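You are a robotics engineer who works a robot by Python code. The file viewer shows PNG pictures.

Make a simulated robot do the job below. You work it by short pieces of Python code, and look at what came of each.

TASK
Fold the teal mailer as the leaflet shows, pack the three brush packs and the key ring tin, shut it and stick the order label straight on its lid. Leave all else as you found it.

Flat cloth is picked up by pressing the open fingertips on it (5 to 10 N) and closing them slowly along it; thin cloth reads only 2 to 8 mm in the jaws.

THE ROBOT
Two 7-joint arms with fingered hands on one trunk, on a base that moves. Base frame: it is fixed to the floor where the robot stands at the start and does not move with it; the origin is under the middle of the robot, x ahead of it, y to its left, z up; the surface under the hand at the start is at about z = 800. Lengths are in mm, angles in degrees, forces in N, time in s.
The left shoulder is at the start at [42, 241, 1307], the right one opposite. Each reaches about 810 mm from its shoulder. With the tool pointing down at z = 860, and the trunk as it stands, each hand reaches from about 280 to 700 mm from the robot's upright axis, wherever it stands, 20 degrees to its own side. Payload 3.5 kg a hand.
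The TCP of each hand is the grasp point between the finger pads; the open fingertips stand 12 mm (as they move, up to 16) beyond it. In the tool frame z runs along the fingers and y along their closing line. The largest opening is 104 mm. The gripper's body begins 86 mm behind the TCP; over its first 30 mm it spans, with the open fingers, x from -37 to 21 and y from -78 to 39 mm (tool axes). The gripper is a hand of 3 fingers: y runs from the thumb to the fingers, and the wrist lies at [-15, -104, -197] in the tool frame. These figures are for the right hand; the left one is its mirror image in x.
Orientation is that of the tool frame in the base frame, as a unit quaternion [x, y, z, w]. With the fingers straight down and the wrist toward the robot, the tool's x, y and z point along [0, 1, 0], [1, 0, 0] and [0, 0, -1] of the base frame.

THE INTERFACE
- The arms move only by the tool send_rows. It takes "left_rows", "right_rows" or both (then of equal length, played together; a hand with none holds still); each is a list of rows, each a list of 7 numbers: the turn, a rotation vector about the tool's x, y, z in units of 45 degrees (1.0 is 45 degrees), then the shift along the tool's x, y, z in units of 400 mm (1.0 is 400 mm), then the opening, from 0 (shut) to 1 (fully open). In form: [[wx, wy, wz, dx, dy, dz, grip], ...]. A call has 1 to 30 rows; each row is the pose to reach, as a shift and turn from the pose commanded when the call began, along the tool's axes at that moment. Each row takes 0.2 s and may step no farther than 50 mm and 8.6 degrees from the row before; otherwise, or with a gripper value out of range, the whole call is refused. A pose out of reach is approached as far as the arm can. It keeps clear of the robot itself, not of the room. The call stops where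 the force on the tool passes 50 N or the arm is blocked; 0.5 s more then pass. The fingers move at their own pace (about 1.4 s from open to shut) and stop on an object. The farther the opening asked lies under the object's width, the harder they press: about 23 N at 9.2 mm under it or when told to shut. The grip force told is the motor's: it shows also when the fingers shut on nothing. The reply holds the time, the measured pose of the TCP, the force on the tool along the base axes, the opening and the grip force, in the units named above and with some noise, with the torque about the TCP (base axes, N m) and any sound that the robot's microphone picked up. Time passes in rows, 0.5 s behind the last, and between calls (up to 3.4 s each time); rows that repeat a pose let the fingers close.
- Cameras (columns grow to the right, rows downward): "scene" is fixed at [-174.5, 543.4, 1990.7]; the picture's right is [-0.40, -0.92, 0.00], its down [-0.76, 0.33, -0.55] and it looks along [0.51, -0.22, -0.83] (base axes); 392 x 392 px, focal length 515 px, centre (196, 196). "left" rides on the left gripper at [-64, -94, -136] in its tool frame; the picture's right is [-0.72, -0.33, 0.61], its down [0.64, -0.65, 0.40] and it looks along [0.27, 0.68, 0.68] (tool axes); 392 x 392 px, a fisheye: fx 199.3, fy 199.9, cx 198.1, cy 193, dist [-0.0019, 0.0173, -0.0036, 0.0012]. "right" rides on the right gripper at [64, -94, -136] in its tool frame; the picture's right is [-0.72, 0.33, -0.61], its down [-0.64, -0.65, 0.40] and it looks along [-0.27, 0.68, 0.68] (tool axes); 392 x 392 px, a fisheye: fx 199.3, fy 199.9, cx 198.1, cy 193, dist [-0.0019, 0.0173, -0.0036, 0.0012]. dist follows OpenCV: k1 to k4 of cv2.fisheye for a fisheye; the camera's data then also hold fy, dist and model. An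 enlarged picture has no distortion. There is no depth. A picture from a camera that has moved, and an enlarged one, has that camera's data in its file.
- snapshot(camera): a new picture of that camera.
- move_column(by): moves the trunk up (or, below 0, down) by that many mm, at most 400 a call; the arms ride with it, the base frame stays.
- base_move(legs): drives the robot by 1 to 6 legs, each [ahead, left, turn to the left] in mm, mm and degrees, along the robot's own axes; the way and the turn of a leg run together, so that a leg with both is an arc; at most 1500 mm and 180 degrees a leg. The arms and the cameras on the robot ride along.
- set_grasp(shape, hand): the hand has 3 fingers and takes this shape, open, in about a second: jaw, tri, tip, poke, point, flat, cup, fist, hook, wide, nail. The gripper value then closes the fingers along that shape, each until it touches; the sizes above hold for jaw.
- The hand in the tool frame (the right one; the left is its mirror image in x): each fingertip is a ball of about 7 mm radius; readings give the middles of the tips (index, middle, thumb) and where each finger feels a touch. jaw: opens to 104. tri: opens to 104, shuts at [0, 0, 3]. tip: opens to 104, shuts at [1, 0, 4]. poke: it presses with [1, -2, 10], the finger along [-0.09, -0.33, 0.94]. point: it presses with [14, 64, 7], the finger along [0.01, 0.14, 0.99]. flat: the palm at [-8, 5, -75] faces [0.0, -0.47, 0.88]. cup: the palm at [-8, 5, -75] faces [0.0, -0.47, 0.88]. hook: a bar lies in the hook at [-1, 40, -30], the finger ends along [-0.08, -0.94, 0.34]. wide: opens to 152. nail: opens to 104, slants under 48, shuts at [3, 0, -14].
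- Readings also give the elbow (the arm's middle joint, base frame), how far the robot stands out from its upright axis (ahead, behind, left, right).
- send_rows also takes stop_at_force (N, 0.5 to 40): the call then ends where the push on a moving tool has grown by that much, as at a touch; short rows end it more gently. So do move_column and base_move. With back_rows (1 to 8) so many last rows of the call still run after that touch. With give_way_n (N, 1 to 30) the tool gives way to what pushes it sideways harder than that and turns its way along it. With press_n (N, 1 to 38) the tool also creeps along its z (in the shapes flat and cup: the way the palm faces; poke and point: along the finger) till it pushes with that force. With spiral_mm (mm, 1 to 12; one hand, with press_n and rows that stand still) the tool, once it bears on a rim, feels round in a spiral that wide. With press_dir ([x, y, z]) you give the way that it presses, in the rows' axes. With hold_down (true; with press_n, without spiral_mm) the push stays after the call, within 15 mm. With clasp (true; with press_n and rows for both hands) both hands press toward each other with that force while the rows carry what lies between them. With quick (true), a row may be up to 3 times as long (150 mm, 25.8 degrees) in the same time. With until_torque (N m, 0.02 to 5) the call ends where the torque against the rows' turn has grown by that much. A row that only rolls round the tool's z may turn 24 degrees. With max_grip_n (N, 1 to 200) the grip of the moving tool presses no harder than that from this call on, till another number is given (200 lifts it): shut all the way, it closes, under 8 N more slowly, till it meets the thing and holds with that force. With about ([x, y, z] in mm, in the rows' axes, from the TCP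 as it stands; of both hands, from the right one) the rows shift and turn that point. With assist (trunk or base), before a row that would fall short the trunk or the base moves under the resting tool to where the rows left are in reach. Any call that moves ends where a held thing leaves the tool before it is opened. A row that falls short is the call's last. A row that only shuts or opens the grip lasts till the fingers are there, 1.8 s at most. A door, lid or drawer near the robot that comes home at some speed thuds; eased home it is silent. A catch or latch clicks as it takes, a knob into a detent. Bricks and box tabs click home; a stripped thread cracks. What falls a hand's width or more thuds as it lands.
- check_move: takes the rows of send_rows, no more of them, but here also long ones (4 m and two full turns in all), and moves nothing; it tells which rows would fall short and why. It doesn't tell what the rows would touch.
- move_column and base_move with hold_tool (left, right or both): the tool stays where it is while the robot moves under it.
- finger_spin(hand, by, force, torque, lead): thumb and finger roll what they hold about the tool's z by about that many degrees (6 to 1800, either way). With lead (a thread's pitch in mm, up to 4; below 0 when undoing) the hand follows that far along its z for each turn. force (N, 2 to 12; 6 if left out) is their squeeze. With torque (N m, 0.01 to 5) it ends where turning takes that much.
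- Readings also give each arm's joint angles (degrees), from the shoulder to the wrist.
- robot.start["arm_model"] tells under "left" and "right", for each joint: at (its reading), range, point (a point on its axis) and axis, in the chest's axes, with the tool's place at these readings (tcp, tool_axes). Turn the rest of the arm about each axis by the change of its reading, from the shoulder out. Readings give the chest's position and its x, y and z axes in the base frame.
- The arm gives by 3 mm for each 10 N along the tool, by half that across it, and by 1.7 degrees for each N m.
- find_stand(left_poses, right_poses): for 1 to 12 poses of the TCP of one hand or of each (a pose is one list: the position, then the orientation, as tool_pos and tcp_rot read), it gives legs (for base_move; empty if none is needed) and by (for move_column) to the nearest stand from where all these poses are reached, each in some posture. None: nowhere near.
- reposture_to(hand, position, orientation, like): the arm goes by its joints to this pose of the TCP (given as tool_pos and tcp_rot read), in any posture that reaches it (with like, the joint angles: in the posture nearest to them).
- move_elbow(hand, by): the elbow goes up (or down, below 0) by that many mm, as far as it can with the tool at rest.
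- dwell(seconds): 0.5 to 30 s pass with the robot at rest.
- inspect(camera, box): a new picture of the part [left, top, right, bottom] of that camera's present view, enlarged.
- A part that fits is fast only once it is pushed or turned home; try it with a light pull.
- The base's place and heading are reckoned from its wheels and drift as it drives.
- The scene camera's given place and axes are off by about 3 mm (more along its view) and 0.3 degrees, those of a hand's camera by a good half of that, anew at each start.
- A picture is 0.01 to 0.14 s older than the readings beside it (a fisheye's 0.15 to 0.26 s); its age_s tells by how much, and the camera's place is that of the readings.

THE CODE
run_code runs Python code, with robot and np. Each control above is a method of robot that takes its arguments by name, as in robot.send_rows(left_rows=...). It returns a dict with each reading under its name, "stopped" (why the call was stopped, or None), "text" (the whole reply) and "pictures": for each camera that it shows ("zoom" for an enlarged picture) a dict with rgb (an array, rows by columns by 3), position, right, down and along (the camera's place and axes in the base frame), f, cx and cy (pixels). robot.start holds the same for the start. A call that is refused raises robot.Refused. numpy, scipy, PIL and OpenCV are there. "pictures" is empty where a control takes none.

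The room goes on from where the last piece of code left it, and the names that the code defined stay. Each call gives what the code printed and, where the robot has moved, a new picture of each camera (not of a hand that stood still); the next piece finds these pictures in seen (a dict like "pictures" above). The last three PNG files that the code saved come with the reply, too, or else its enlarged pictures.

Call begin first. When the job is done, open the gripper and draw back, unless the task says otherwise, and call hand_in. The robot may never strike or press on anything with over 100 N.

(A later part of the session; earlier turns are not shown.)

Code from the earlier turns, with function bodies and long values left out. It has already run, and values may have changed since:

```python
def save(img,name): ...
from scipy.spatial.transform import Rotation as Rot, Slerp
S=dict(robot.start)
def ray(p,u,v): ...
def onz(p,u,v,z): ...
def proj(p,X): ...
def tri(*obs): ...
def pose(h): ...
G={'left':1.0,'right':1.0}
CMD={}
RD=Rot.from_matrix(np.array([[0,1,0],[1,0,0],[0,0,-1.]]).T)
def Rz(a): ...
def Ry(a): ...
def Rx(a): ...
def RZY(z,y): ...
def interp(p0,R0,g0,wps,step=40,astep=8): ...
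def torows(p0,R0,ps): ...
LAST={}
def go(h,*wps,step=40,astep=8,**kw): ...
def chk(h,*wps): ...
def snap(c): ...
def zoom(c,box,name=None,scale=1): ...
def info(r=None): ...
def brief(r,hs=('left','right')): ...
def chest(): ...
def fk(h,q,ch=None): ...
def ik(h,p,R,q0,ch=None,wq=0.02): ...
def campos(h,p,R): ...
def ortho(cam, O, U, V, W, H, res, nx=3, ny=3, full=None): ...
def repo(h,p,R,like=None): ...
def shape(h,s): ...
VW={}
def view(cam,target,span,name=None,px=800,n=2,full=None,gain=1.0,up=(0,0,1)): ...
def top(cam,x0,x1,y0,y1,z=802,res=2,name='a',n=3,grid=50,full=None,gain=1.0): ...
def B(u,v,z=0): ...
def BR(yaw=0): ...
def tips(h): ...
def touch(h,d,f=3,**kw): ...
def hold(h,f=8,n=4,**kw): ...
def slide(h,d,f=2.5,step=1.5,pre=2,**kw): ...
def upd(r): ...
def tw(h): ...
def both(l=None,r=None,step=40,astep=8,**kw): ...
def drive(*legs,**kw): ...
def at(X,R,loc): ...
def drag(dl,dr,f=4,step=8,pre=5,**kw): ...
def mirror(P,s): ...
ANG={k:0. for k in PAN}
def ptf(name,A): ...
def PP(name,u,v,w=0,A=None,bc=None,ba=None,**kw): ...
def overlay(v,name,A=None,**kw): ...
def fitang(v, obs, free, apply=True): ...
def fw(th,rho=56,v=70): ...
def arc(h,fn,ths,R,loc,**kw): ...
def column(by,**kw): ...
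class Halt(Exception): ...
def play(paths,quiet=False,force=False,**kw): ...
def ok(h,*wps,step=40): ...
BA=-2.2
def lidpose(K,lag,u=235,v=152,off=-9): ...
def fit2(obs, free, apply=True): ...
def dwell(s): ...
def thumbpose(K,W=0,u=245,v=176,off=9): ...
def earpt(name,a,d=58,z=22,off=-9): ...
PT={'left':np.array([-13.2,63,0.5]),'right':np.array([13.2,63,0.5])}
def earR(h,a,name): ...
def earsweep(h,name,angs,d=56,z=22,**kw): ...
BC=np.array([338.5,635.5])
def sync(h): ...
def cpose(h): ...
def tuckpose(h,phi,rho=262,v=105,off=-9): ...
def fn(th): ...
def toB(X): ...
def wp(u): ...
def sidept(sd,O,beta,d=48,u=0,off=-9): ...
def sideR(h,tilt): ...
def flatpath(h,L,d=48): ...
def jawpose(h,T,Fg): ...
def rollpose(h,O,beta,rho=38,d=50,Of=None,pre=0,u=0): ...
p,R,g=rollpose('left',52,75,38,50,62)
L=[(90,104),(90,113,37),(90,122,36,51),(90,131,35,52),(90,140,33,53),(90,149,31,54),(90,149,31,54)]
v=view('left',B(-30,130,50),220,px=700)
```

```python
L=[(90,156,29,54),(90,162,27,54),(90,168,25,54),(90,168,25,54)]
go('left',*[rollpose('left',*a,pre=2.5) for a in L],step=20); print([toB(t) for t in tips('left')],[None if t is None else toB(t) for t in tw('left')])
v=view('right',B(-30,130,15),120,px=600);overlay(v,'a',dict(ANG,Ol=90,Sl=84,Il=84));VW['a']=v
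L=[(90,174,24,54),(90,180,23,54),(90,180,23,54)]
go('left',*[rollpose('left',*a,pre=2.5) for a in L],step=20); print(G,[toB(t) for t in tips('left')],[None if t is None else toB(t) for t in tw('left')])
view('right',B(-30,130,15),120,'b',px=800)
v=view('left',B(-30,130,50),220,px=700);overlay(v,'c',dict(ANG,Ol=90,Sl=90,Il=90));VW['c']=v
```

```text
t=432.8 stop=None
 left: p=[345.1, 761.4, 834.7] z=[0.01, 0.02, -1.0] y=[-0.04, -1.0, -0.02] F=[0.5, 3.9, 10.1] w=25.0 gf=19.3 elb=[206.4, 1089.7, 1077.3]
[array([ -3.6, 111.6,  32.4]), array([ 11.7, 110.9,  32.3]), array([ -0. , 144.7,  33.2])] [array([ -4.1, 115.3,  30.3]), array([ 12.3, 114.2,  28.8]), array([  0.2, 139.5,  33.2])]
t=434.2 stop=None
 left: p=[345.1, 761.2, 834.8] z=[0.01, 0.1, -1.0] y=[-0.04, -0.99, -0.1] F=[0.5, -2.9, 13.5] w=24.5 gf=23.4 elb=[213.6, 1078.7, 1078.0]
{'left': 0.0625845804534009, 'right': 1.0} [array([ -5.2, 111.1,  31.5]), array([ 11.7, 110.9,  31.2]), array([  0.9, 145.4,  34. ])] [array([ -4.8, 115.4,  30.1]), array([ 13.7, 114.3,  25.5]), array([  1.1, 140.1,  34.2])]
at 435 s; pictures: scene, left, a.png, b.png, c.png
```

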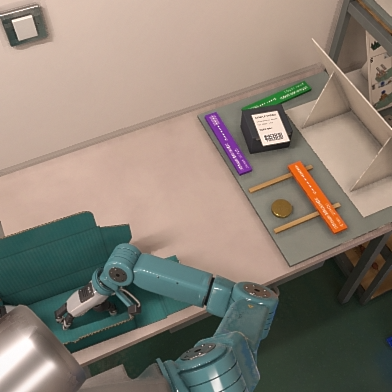

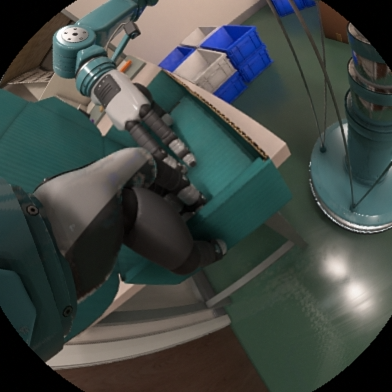

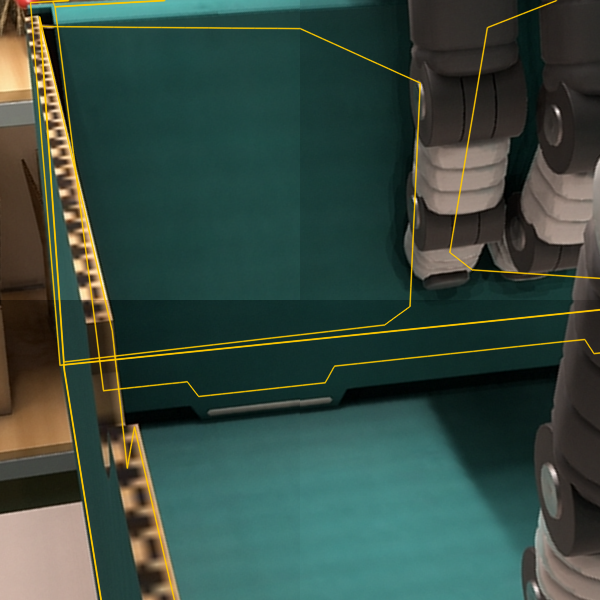

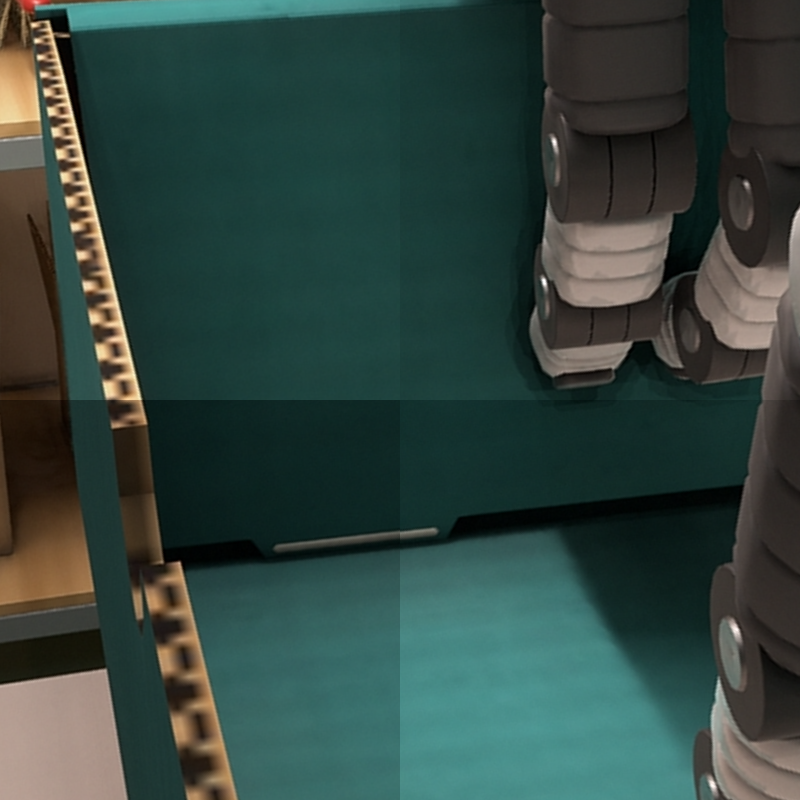

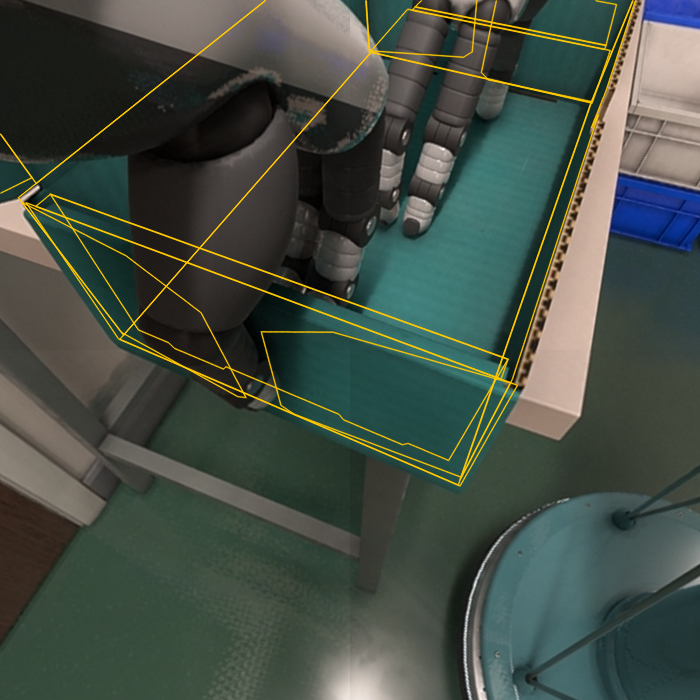

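```python
def state(h): print('   tips',[toB(t) for t in tips(h)],'touch',[None if t is None else toB(t) for t in tw(h)])
p,R=pose('left'); print(CMD['left'][0],p)
eu=Rz(BA).apply([1,0,0])
def about(p,R,c,rv): 
    Q=Rot.from_rotvec(np.radians(1)*np.array(rv,float)); return c+Q.apply(p-c),Q*R
pc,Rc=cpose('left')
p1=pc+[0,0,6]
go('left',(p1,Rc,0.0),(p1,Rc,0.0),(p1,Rc,0.0),step=2); state('left')
view('right',B(-30,130,15),120,'a',px=600)
c=p1+Rc.apply([0,-16,4])
for a in(6,12):
    p2,R2=about(p1,Rc,c,-eu*a); print(R2.apply([0,0,100]))
    go('left',(p2,R2,0.0),(p2,R2,0.0),(p2,R2,0.0),astep=3); state('left')
view('right',B(-30,130,15),120,'b',px=700);
```

```text
[344.6 767.5 827.2] [345.1 761.2 834.8]
t=438.5 stop=None
 left: p=[344.0, 763.7, 835.0] z=[0.01, 0.1, -0.99] y=[-0.05, -0.99, -0.1] F=[2.0, -4.4, 0.8] w=24.2 gf=22.7 elb=[213.2, 1078.4, 1081.8]
   tips [array([ -5.2, 112.3,  30.8]), array([ 10.5, 111.5,  31.4]), array([ -1. , 145.8,  34.5])] touch [array([ -5.6, 116.3,  29.7]), array([ 11.6, 116.4,  26.1]), array([ -0.6, 140.7,  34.8])]
[   0.1    1.2 -100. ]
t=440.0 stop=None
 left: p=[344.4, 765.1, 837.5] z=[0.0, 0.01, -1.0] y=[-0.05, -1.0, -0.01] F=[1.4, -3.3, 0.4] w=23.6 gf=22.8 elb=[205.1, 1091.4, 1079.4]
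   tips [array([ -4.8, 113.4,  34.9]), array([ 10.7, 114.3,  35.8]), array([  0.8, 147.2,  35.5])] touch [array([ -5.2, 117.9,  34. ]), array([ 11.8, 118.1,  32. ]), array([  1.5, 140.8,  36.2])]
[ -0.4  -9.2 -99.6]
t=441.0 stop=None
 left: p=[344.1, 767.4, 836.4] z=[-0.01, -0.08, -1.0] y=[-0.04, -1.0, 0.08] F=[0.5, -1.4, 0.3] w=18.9 gf=23.2 elb=[189.7, 1098.6, 1069.2]
   tips [array([ -6.7, 119. ,  34.7]), array([ 10.8, 116.1,  35.3]), array([  0.9, 146.7,  33.7])] touch [array([ -6.1, 121.9,  33.4]), array([ 10.8, 121.8,  35.2]), array([  1. , 141.6,  33.6])]
at 441 s; pictures: scene, left, a.png, b.png
```

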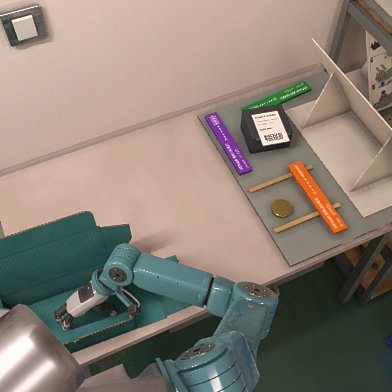

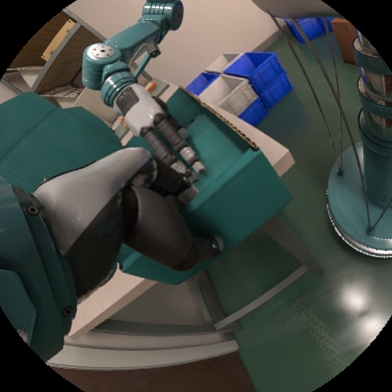

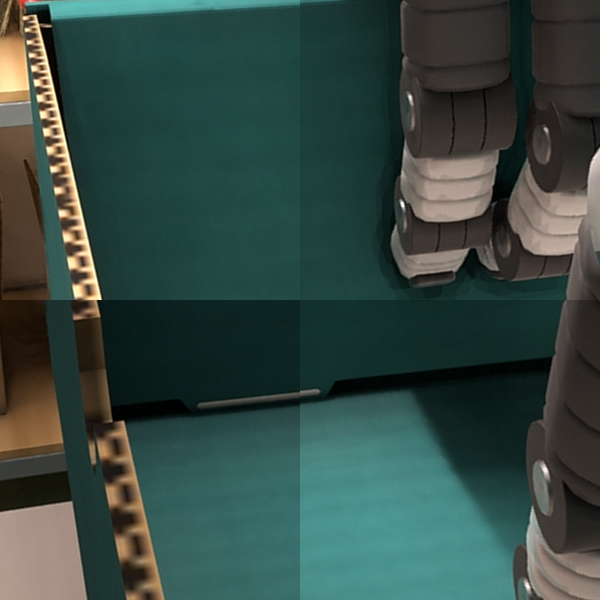

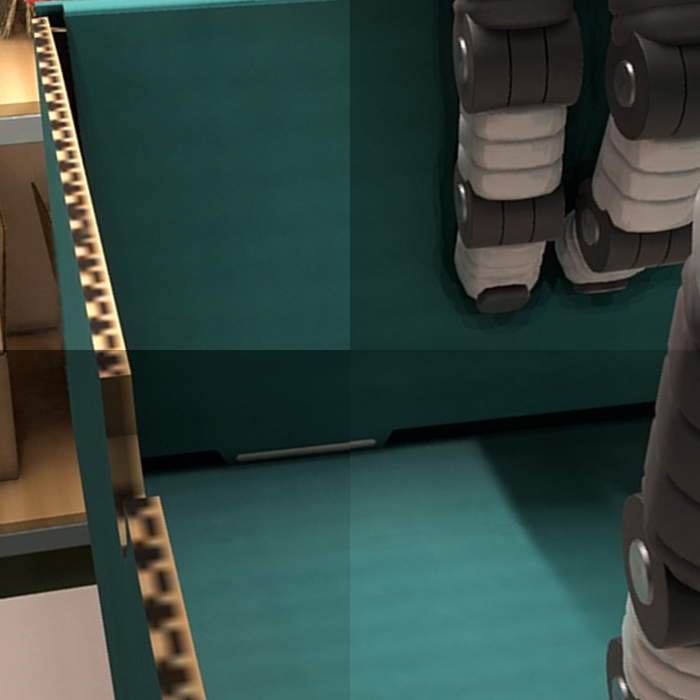

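```python
ev=Rz(BA).apply([0,1,0])
for a,dv in((16,-1.5),(21,-2.5)):
    p2,R2=about(p1,Rc,c,-eu*a); p2=p2+ev*dv
    go('left',(p2,R2,0.0),(p2,R2,0.0),(p2,R2,0.0),astep=2); state('left')
    if S['left_gripper_width']<10: break
view('right',B(-30,130,15),120,'b',px=700);
```

```text
t=444.6 stop=None
 left: p=[343.0, 769.7, 838.0] z=[-0.01, -0.16, -0.99] y=[-0.04, -0.99, 0.16] F=[-0.2, 3.8, -0.4] w=10.1 gf=23.3 elb=[180.3, 1106.4, 1064.5]
   tips [array([ -6.9, 126.5,  36.7]), array([  9.6, 126.1,  37.7]), array([ -2.4, 145.9,  34.2])] touch [array([ -6.8, 131.1,  37.2]), array([  9.4, 131.7,  38.7]), array([ -1.2, 140.9,  34.4])]
t=445.8 stop=None
 left: p=[343.4, 770.0, 838.5] z=[-0.01, -0.24, -0.97] y=[-0.04, -0.97, 0.24] F=[0.7, 5.3, -0.6] w=8.6 gf=22.9 elb=[170.2, 1109.3, 1058.8]
   tips [array([ -6.5, 126.8,  38. ]), array([  8.8, 125.8,  38.9]), array([ -2. , 145.8,  33.9])] touch [array([ -6.2, 131.4,  37.7]), array([  8.5, 131.7,  38.8]), array([ -2.3, 140.5,  34.4])]
at 446 s; pictures: scene, left, b.png
```

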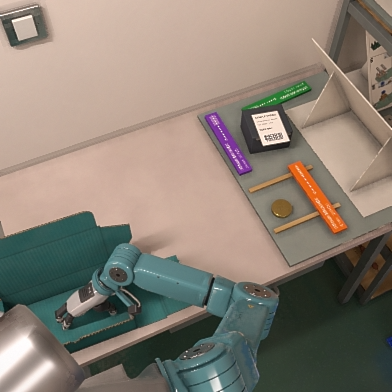

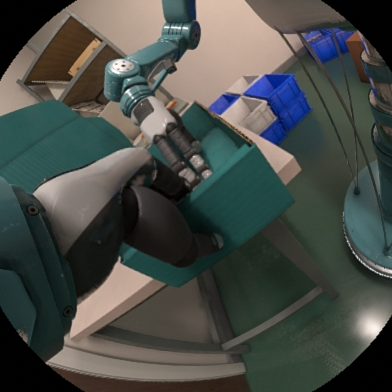

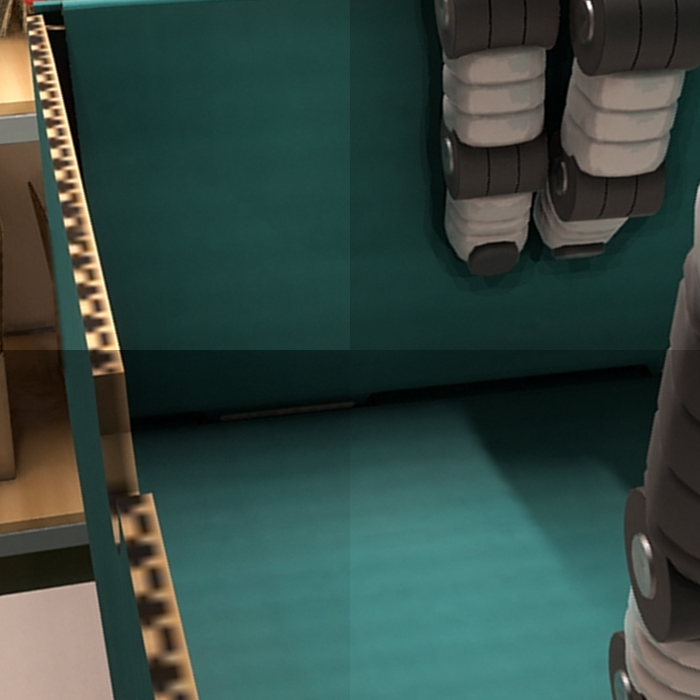

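```python
p3,R3=cpose('left'); c=B(0,136-1.5,36)
for a in(7,14,21):
    p2,R2=about(p3,R3,c,eu*a)
    r=go('left',(p2,R2,0.0),(p2,R2,0.0),(p2,R2,0.0),astep=2.5); state('left')
    if 'click' in r['text']: break
view('right',B(-30,130,15),120,'b',px=700);
```

```text
t=449.4 stop=None
 left: p=[344.2, 767.5, 837.3] z=[-0.0, -0.13, -0.99] y=[-0.04, -0.99, 0.13] F=[0.9, 5.0, -0.6] w=8.8 gf=23.1 elb=[182.0, 1103.1, 1069.3]
   tips [array([ -6.6, 125.4,  35.3]), array([  9. , 125.3,  37.4]), array([ -1.2, 144.2,  34.3])] touch [array([ -6.5, 129.8,  35.7]), array([  8. , 130.3,  37.4]), array([ -1.5, 138.8,  33.7])]
t=450.7 stop=None
 left: p=[343.2, 767.4, 838.8] z=[0.0, -0.0, -1.0] y=[-0.05, -1.0, 0.0] F=[1.4, 3.8, -0.7] w=8.3 gf=23.3 elb=[199.7, 1095.2, 1076.1]
   tips [array([ -7.6, 126.1,  35.3]), array([  8.4, 126.7,  39.3]), array([ -2.2, 144.5,  35.9])] touch [array([ -7.6, 130.3,  35.3]), array([  8.4, 130.9,  39. ]), array([ -2.7, 140.2,  35.9])]
t=451.9 stop=None
 left: p=[345.3, 766.4, 837.8] z=[0.0, 0.12, -0.99] y=[-0.05, -0.99, -0.12] F=[0.8, 2.8, 0.0] w=8.9 gf=23.0 elb=[214.7, 1080.9, 1085.1]
   tips [array([ -5.8, 125.7,  35.1]), array([ 10.6, 125.8,  37.5]), array([  0.2, 144.9,  35.5])] touch [array([ -4.8, 129.8,  35.2]), array([ 10.6, 130.8,  37. ]), array([  0.9, 139.4,  36.8])]
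at 452 s; pictures: scene, left, b.png
```

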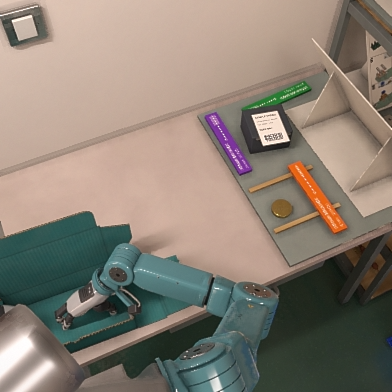

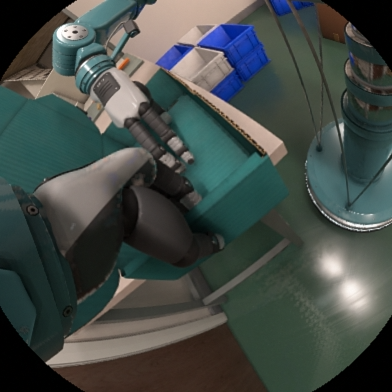

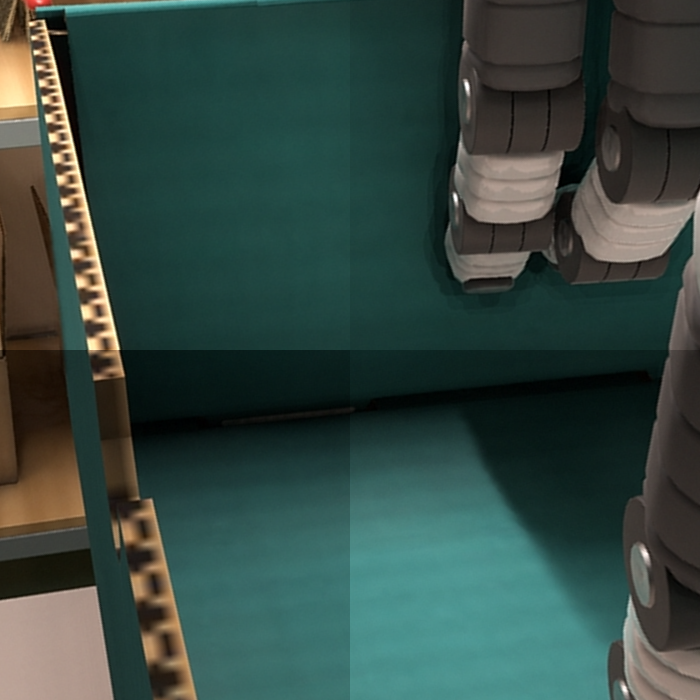

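```python
print(LAST['r']['text'][-400:]); print([k for k in LAST['r']])
p,R=pose('left'); R0=BR(-90)
c=B(0,135,40)
go('left',(c,R0,0.0),(c,R0,0.12),(c,R0,0.16),(c,R0,0.2),(c,R0,0.3),(c,R0,0.3)); state('left')
go('left',(c+[0,0,60],R0,0.3),(B(0,175,125),BR(-90)*Rx(-15),0.3),step=20)
view('right',B(-10,130,30),180,'a',px=900); view('left',B(-30,130,50),200,'b',px=800);
```

```text
04.2, 67.3, -62.6, -38.6]
right_elbow: [128.0, 288.9, 1006.1]
left joints allow a turn about the tool's z of: [330.0, -20.0]
trunk travel left (down, up): [-320.0, 434.0]
robot x, y, heading: [-72.1, 689.6, -0.3]
stands out: [485.0, 240.0, 459.0, 476.0]
chest position: [-30.1, 689.6, 1223.7]
chest axes: [[0.9937, -0.0062, -0.1121], [0.0062, 1.0, -0.0003], [0.1121, -0.0004, 0.9937]]
stops so far: 1
['stopped', 'text', 't', 'left_tool_pos', 'left_tcp_rot', 'left_wrist_force', 'left_mean force', 'left_ft_torque', 'left_gripper_width', 'left_grasp_force', 'left_shape', 'left_fingertips', 'left_touch', 'left_joint angles', 'left_elbow', 'right_tool_pos', 'right_tcp_rot', 'right_wrist_force', 'right_mean force', 'right_still pressing with', 'right_ft_torque', 'right_gripper_width', 'right_grasp_force', 'right_shape', 'right_fingertips', 'right_touch', 'right_joint angles', 'right_elbow', "left joints allow a turn about the tool's z of", 'trunk travel left (down, up)', 'robot x, y, heading', 'stands out', 'chest position', 'chest axes', 'stops so far', 'pictures']
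t=456.4 stop=None
 left: p=[343.7, 768.7, 841.6] z=[-0.0, 0.0, -1.0] y=[-0.05, -1.0, -0.0] F=[-0.2, 0.8, 0.1] w=32.1 gf=0.0 elb=[202.2, 1095.9, 1080.1]
  >heard: click, click
   tips [array([ -6.5, 112.4,  37.4]), array([ 10.1, 112.6,  38.2]), array([ -1.4, 158.1,  38.7])] touch []
t=458.1 stop=None
 left: p=[346.1, 808.1, 925.9] z=[-0.01, -0.25, -0.97] y=[-0.05, -0.97, 0.25] F=[0.7, 0.5, -0.1] w=32.1 gf=0.0 elb=[160.9, 1145.8, 1102.5]
at 459 s; pictures: scene, left, a.png, b.png
```

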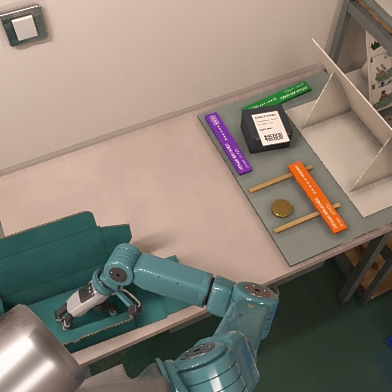

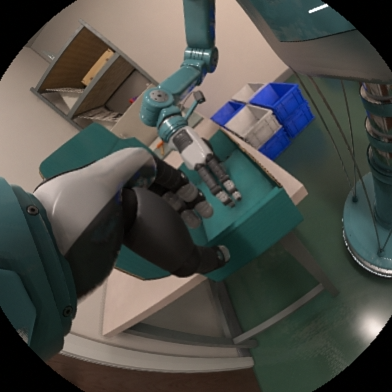

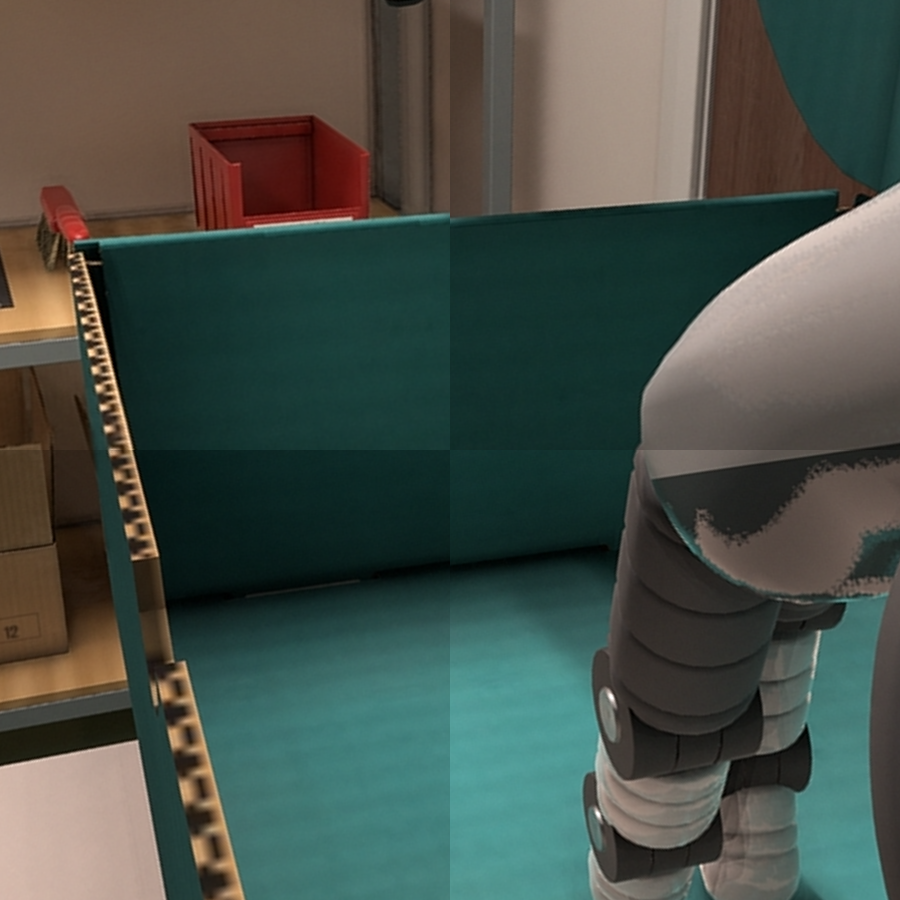

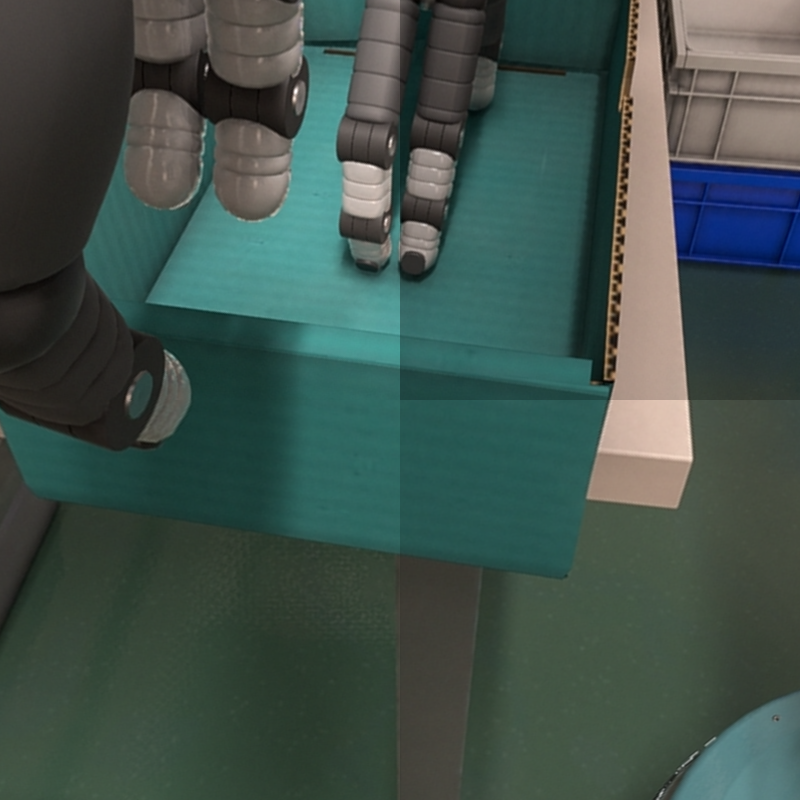

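```python
ANG.update(Ol=90,Sl=90,Il=90,Kel=90,Fel=90)
pr,Rr=cpose('right')
go('right',(pr+[0,0,30],),(pr+[0,0,115],),(pr+[-10,-80,130],BR(65)),step=30,quiet=True)
go('left',(B(-25,230,125),BR(-75)),quiet=True)
drive([-70,-160,0]); info()
v=view('left',B(0,0,40),420,px=1000,n=3);overlay(v,'a');VW['a']=v
v=view('right',B(0,-100,30),420,px=1000,n=3);overlay(v,'b');VW['b']=v
```

```text
t=467.4 stop=None
 left: p=[251.0, 704.3, 926.6] z=[0.0, 0.0, -1.0] y=[0.21, -0.98, 0.0] F=[-0.2, 0.0, 0.2] w=32.1 gf=0.0 elb=[65.3, 1022.6, 1136.2]
 right: p=[242.1, 354.6, 934.2] z=[-0.01, -0.02, -1.0] y=[0.46, 0.89, -0.03] F=[0.0, 0.0, 0.1] w=98.3 gf=0.0 elb=[31.0, 53.7, 1069.4]
[-137.8, 530.0, -0.2]
    left_joint angles: [61.4, 61.9, -68.4, 119.7, -92.6, 55.3, 152.5]
    left_elbow: [65.3, 1022.6, 1136.2]
    right_joint angles: [36.6, 53.9, -38.3, 128.0, 68.2, -71.1, -7.9]
    right_elbow: [31.0, 53.7, 1069.4]
    trunk travel left (down, up): [-319.0, 435.0]
    robot x, y, heading: [-137.8, 530.0, -0.2]
    stands out: [443.0, 240.0, 564.0, 549.0]
    chest position: [-102.3, 528.6, 1224.7]
at 467 s; pictures: scene, right, left, a.png, b.png
```

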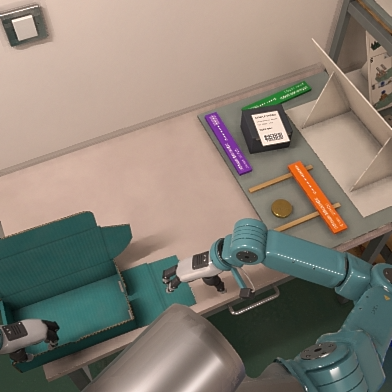

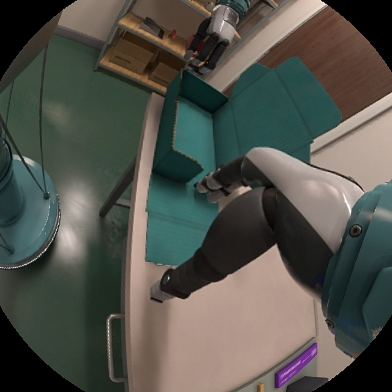

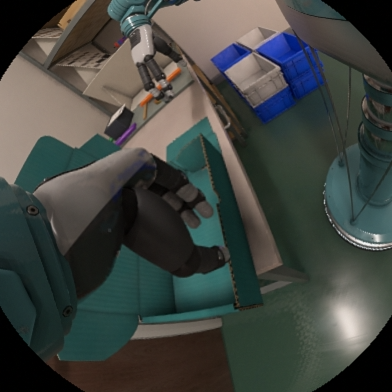

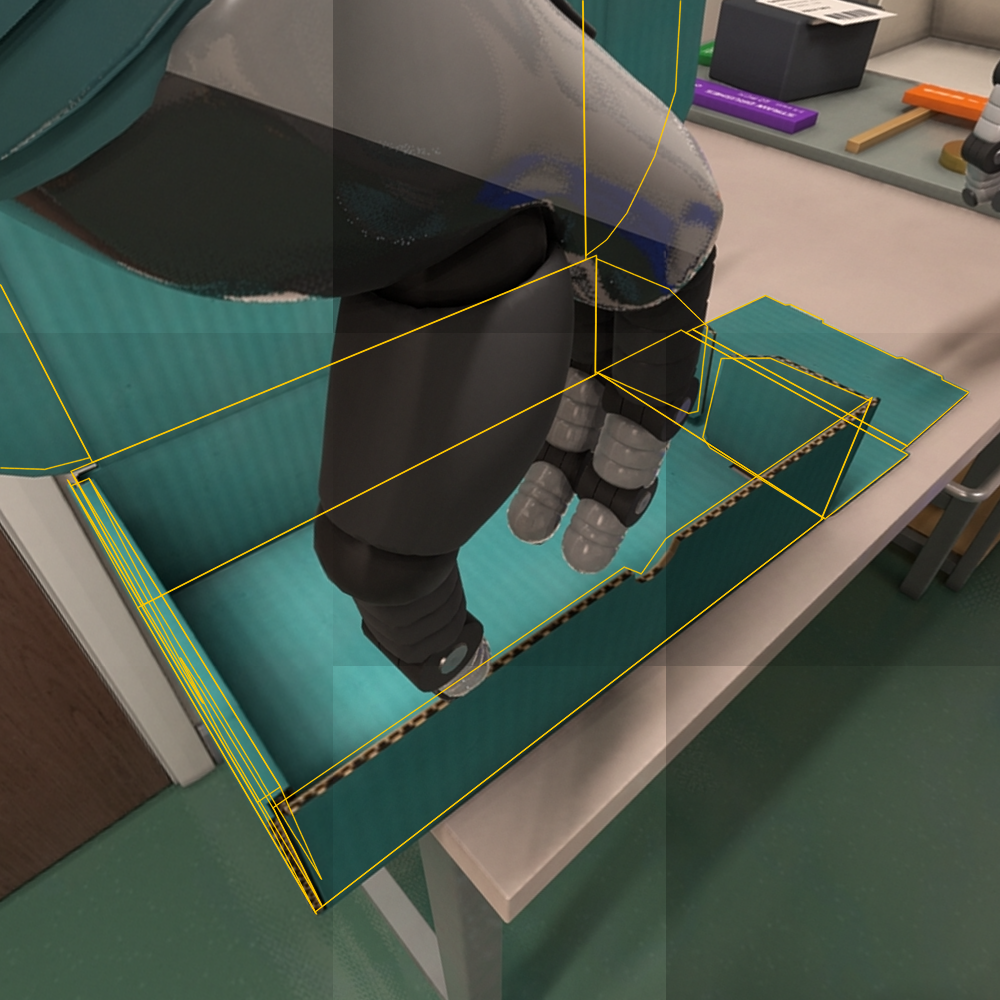

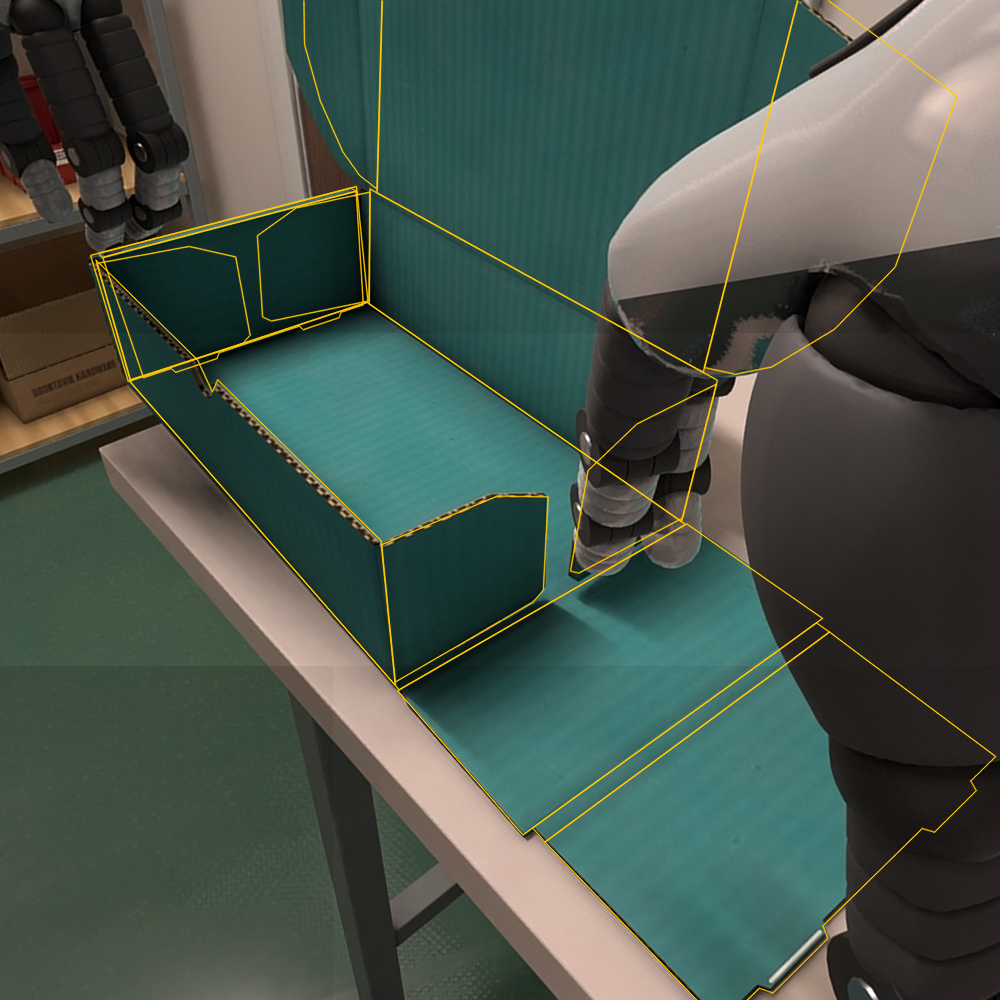

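```python
ANG.update(K=86)
R=BR(-90)
go('left',(B(-5,135,125),R,0.35),(B(-5,135,48),R,0.35),step=25)
go('left',(None,None,0.0),(None,None,0.0),max_grip_n=10); state('left')
p,R=cpose('left'); d=np.array([283-BC[0],560-BC[1],0])
go('left',(p+d,),step=10); BC=BC+d[:2]
go('left',(None,None,0.35),(None,None,0.35),max_grip_n=200,quiet=True)
p,R=cpose('left'); go('left',(p+[0,0,70],),quiet=True)
v=view('left',B(0,0,40),420,px=800,n=3);overlay(v,'a');VW['a']=v
v=view('right',B(0,-150,30),420,px=1000,n=3);overlay(v,'b');VW['b']=v
```

```text
t=470.2 stop=None
 left: p=[341.6, 768.9, 848.2] z=[-0.0, 0.0, -1.0] y=[-0.04, -1.0, 0.0] F=[0.0, 0.4, 0.2] w=36.6 gf=0.0 elb=[105.4, 975.3, 1097.8]
t=472.3 stop=None
 left: p=[341.6, 769.1, 848.0] z=[-0.0, 0.0, -1.0] y=[-0.04, -1.0, 0.0] F=[0.0, 0.2, 0.4] w=7.2 gf=9.9 elb=[105.4, 975.3, 1097.8]
   tips [array([ -9.4, 125.5,  44.2]), array([  7.9, 124.8,  44.3]), array([ -2.7, 144.8,  45.9])] touch [array([ -8.9, 130.2,  43.8]), array([  8. , 130.1,  43.8]), array([ -3.3, 140.7,  46.1])]
t=474.8 stop=None
 left: p=[286.1, 695.3, 847.3] z=[-0.0, 0.0, -1.0] y=[-0.04, -1.0, 0.0] F=[-0.2, 0.8, 0.9] w=6.7 gf=10.2 elb=[96.9, 978.7, 1092.7]
at 477 s; pictures: scene, left, a.png, b.png
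```

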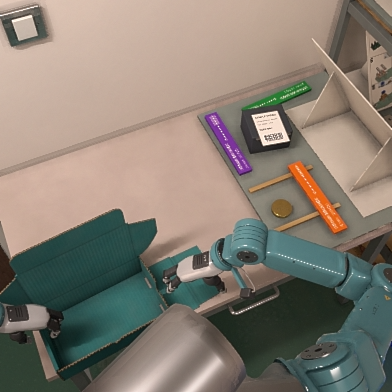

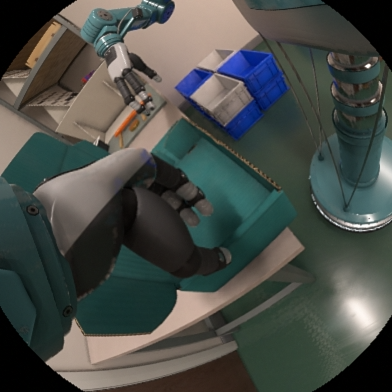

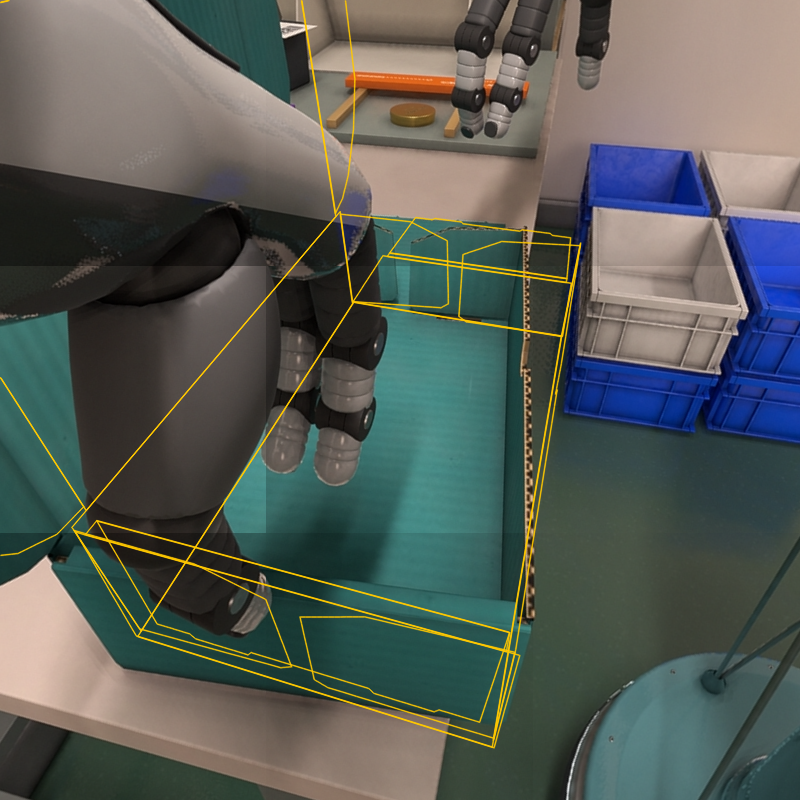

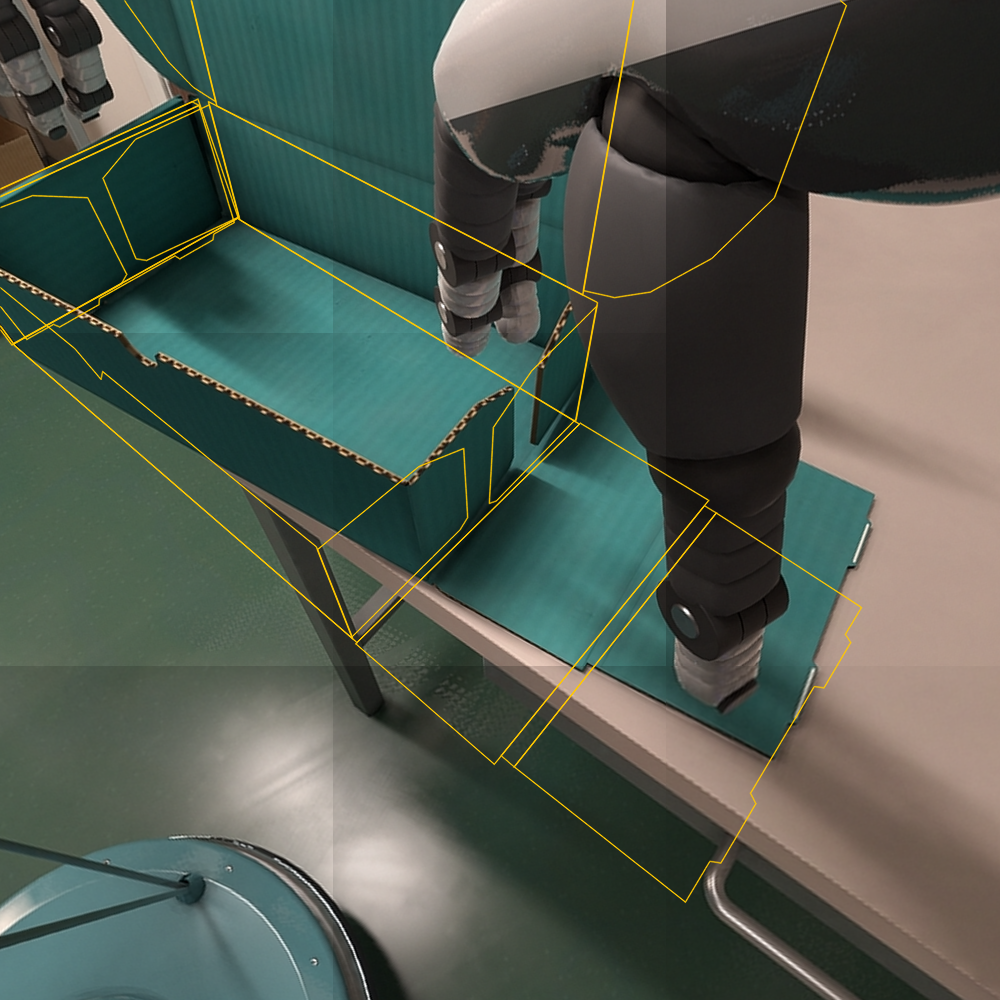

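```python
BA=8
fit2({'b':[('Or',-78,-212.5,581,668),('Ir',-71,-290.5,773,757),('Ir',71,-290.5,874,495),('F',-149.8,-135.5,405,484),('F',-149.8,-10,159,358),('Fer',-132,-208.5,512,390),('Ker',132,-208.5,541,367),('Ker',83,-208.5,536,440)],
'a':[('F',-149.8,135.5,530,618),('F',-149.8,-135.5,526,228)]},['x','y','a','F','Ker','Fer'])
R=BR(-90)
go('left',(B(-5,135,118),R,0.35),(B(-5,135,48),R,0.35),step=25,quiet=True)
go('left',(None,None,0.0),(None,None,0.0),max_grip_n=6); state('left')
shape('right','point')
Rr=Rz(55)*RD*Rx(-5); X=B(30,-200,0)
go('right',(at(X+[0,-30,110],Rr,PT['right']),Rr),(at(X+[0,0,14],Rr,PT['right']),Rr),step=25); state('right')
```

```text
{'x': 303.1, 'y': 564.0, 'a': 5.8, 'F': 88.0, 'Ker': 85.7, 'Fer': 89.8} res [0.5 0.4 0.2 0.6 1.5 1.4 0.5 2.4 0.6 0.2] cam [ 0.1  0.2 -0.  -0.6 -1.8  2.8  0.2 -0.1  0.1  0.6  1.8 -0.7]
t=480.5 stop=None
 left: p=[286.4, 698.7, 846.9] z=[-0.0, 0.0, -1.0] y=[0.1, -1.0, -0.0] F=[0.6, -0.3, 0.2] w=7.3 gf=5.4 elb=[87.3, 985.6, 1097.2]
   tips [array([ -8.2, 125.3,  42.9]), array([  7.1, 125.6,  42.7]), array([ -2.4, 147.1,  43.3])] touch [array([ -9.5, 131.5,  43.1]), array([  7.7, 131.3,  43.2]), array([ -3.5, 141.5,  44.6])]
right point [[13.3, 62.9, 1.6], [-9.5, -7.7, -52.2], [19.6, 33.9, -28.8]] 0.2
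t=485.4 stop=None
 right: p=[329.3, 310.4, 809.3] z=[0.06, 0.07, -1.0] y=[0.57, 0.82, 0.09] F=[-0.3, -0.1, 0.7] w=0.2 gf=0.1 elb=[17.7, 78.0, 1027.8]
   tips [array([  28.9, -201.3,   11.7]), array([   0.7, -270.1,   67.2]), array([   5.9, -221.8,   38.9])] touch []
at 485 s; pictures: scene, right, left
```

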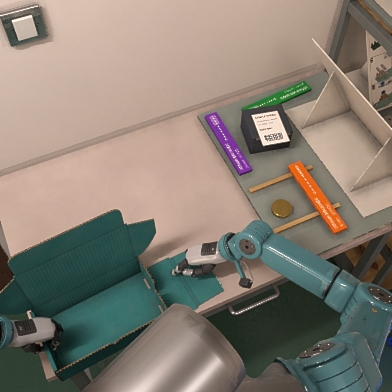

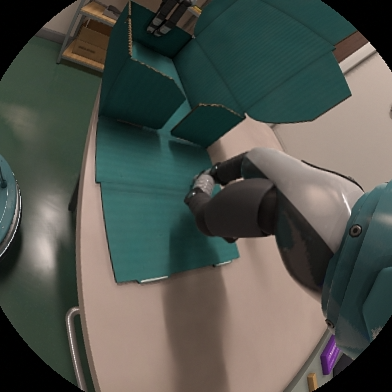

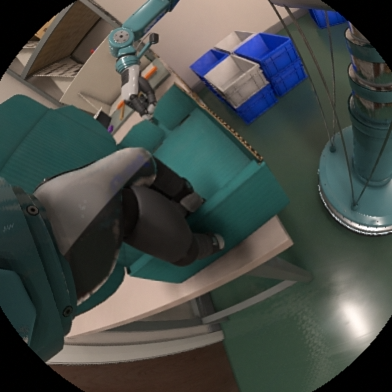

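```python
drag(None,[-56,-6,0],f=4,pre=7); state('right')
p,R=cpose('right'); go('right',(p+[0,0,20],),(np.array([230,340,930]),BR(60)),quiet=True)
go('left',(None,None,0.35),(None,None,0.35),max_grip_n=200,quiet=True)
p,R=cpose('left'); go('left',(p+[0,0,70],),quiet=True)
BC=np.array([284,563.]);BA=-2
v=view('left',B(0,0,40),420,px=800,n=3);overlay(v,'a');VW['a']=v
v=view('right',B(0,-150,30),420,px=1000,n=3);overlay(v,'b');VW['b']=v
```

```text
t=488.9 stop=None
 right: p=[276.9, 307.7, 801.0] z=[0.07, 0.09, -0.99] y=[0.57, 0.81, 0.11] F=[3.3, 0.2, 7.4] w=0.2 gf=0.0 elb=[-22.2, 57.6, 1035.4]
   tips [array([ -20.4, -196.1,    7.9]), array([ -52.5, -268.5,   58.6]), array([ -46.6, -219.8,   31.2])] touch [array([ -20.8, -195.4,    4.1]), None, None]
at 493 s; pictures: scene, right, left, a.png, b.png
```

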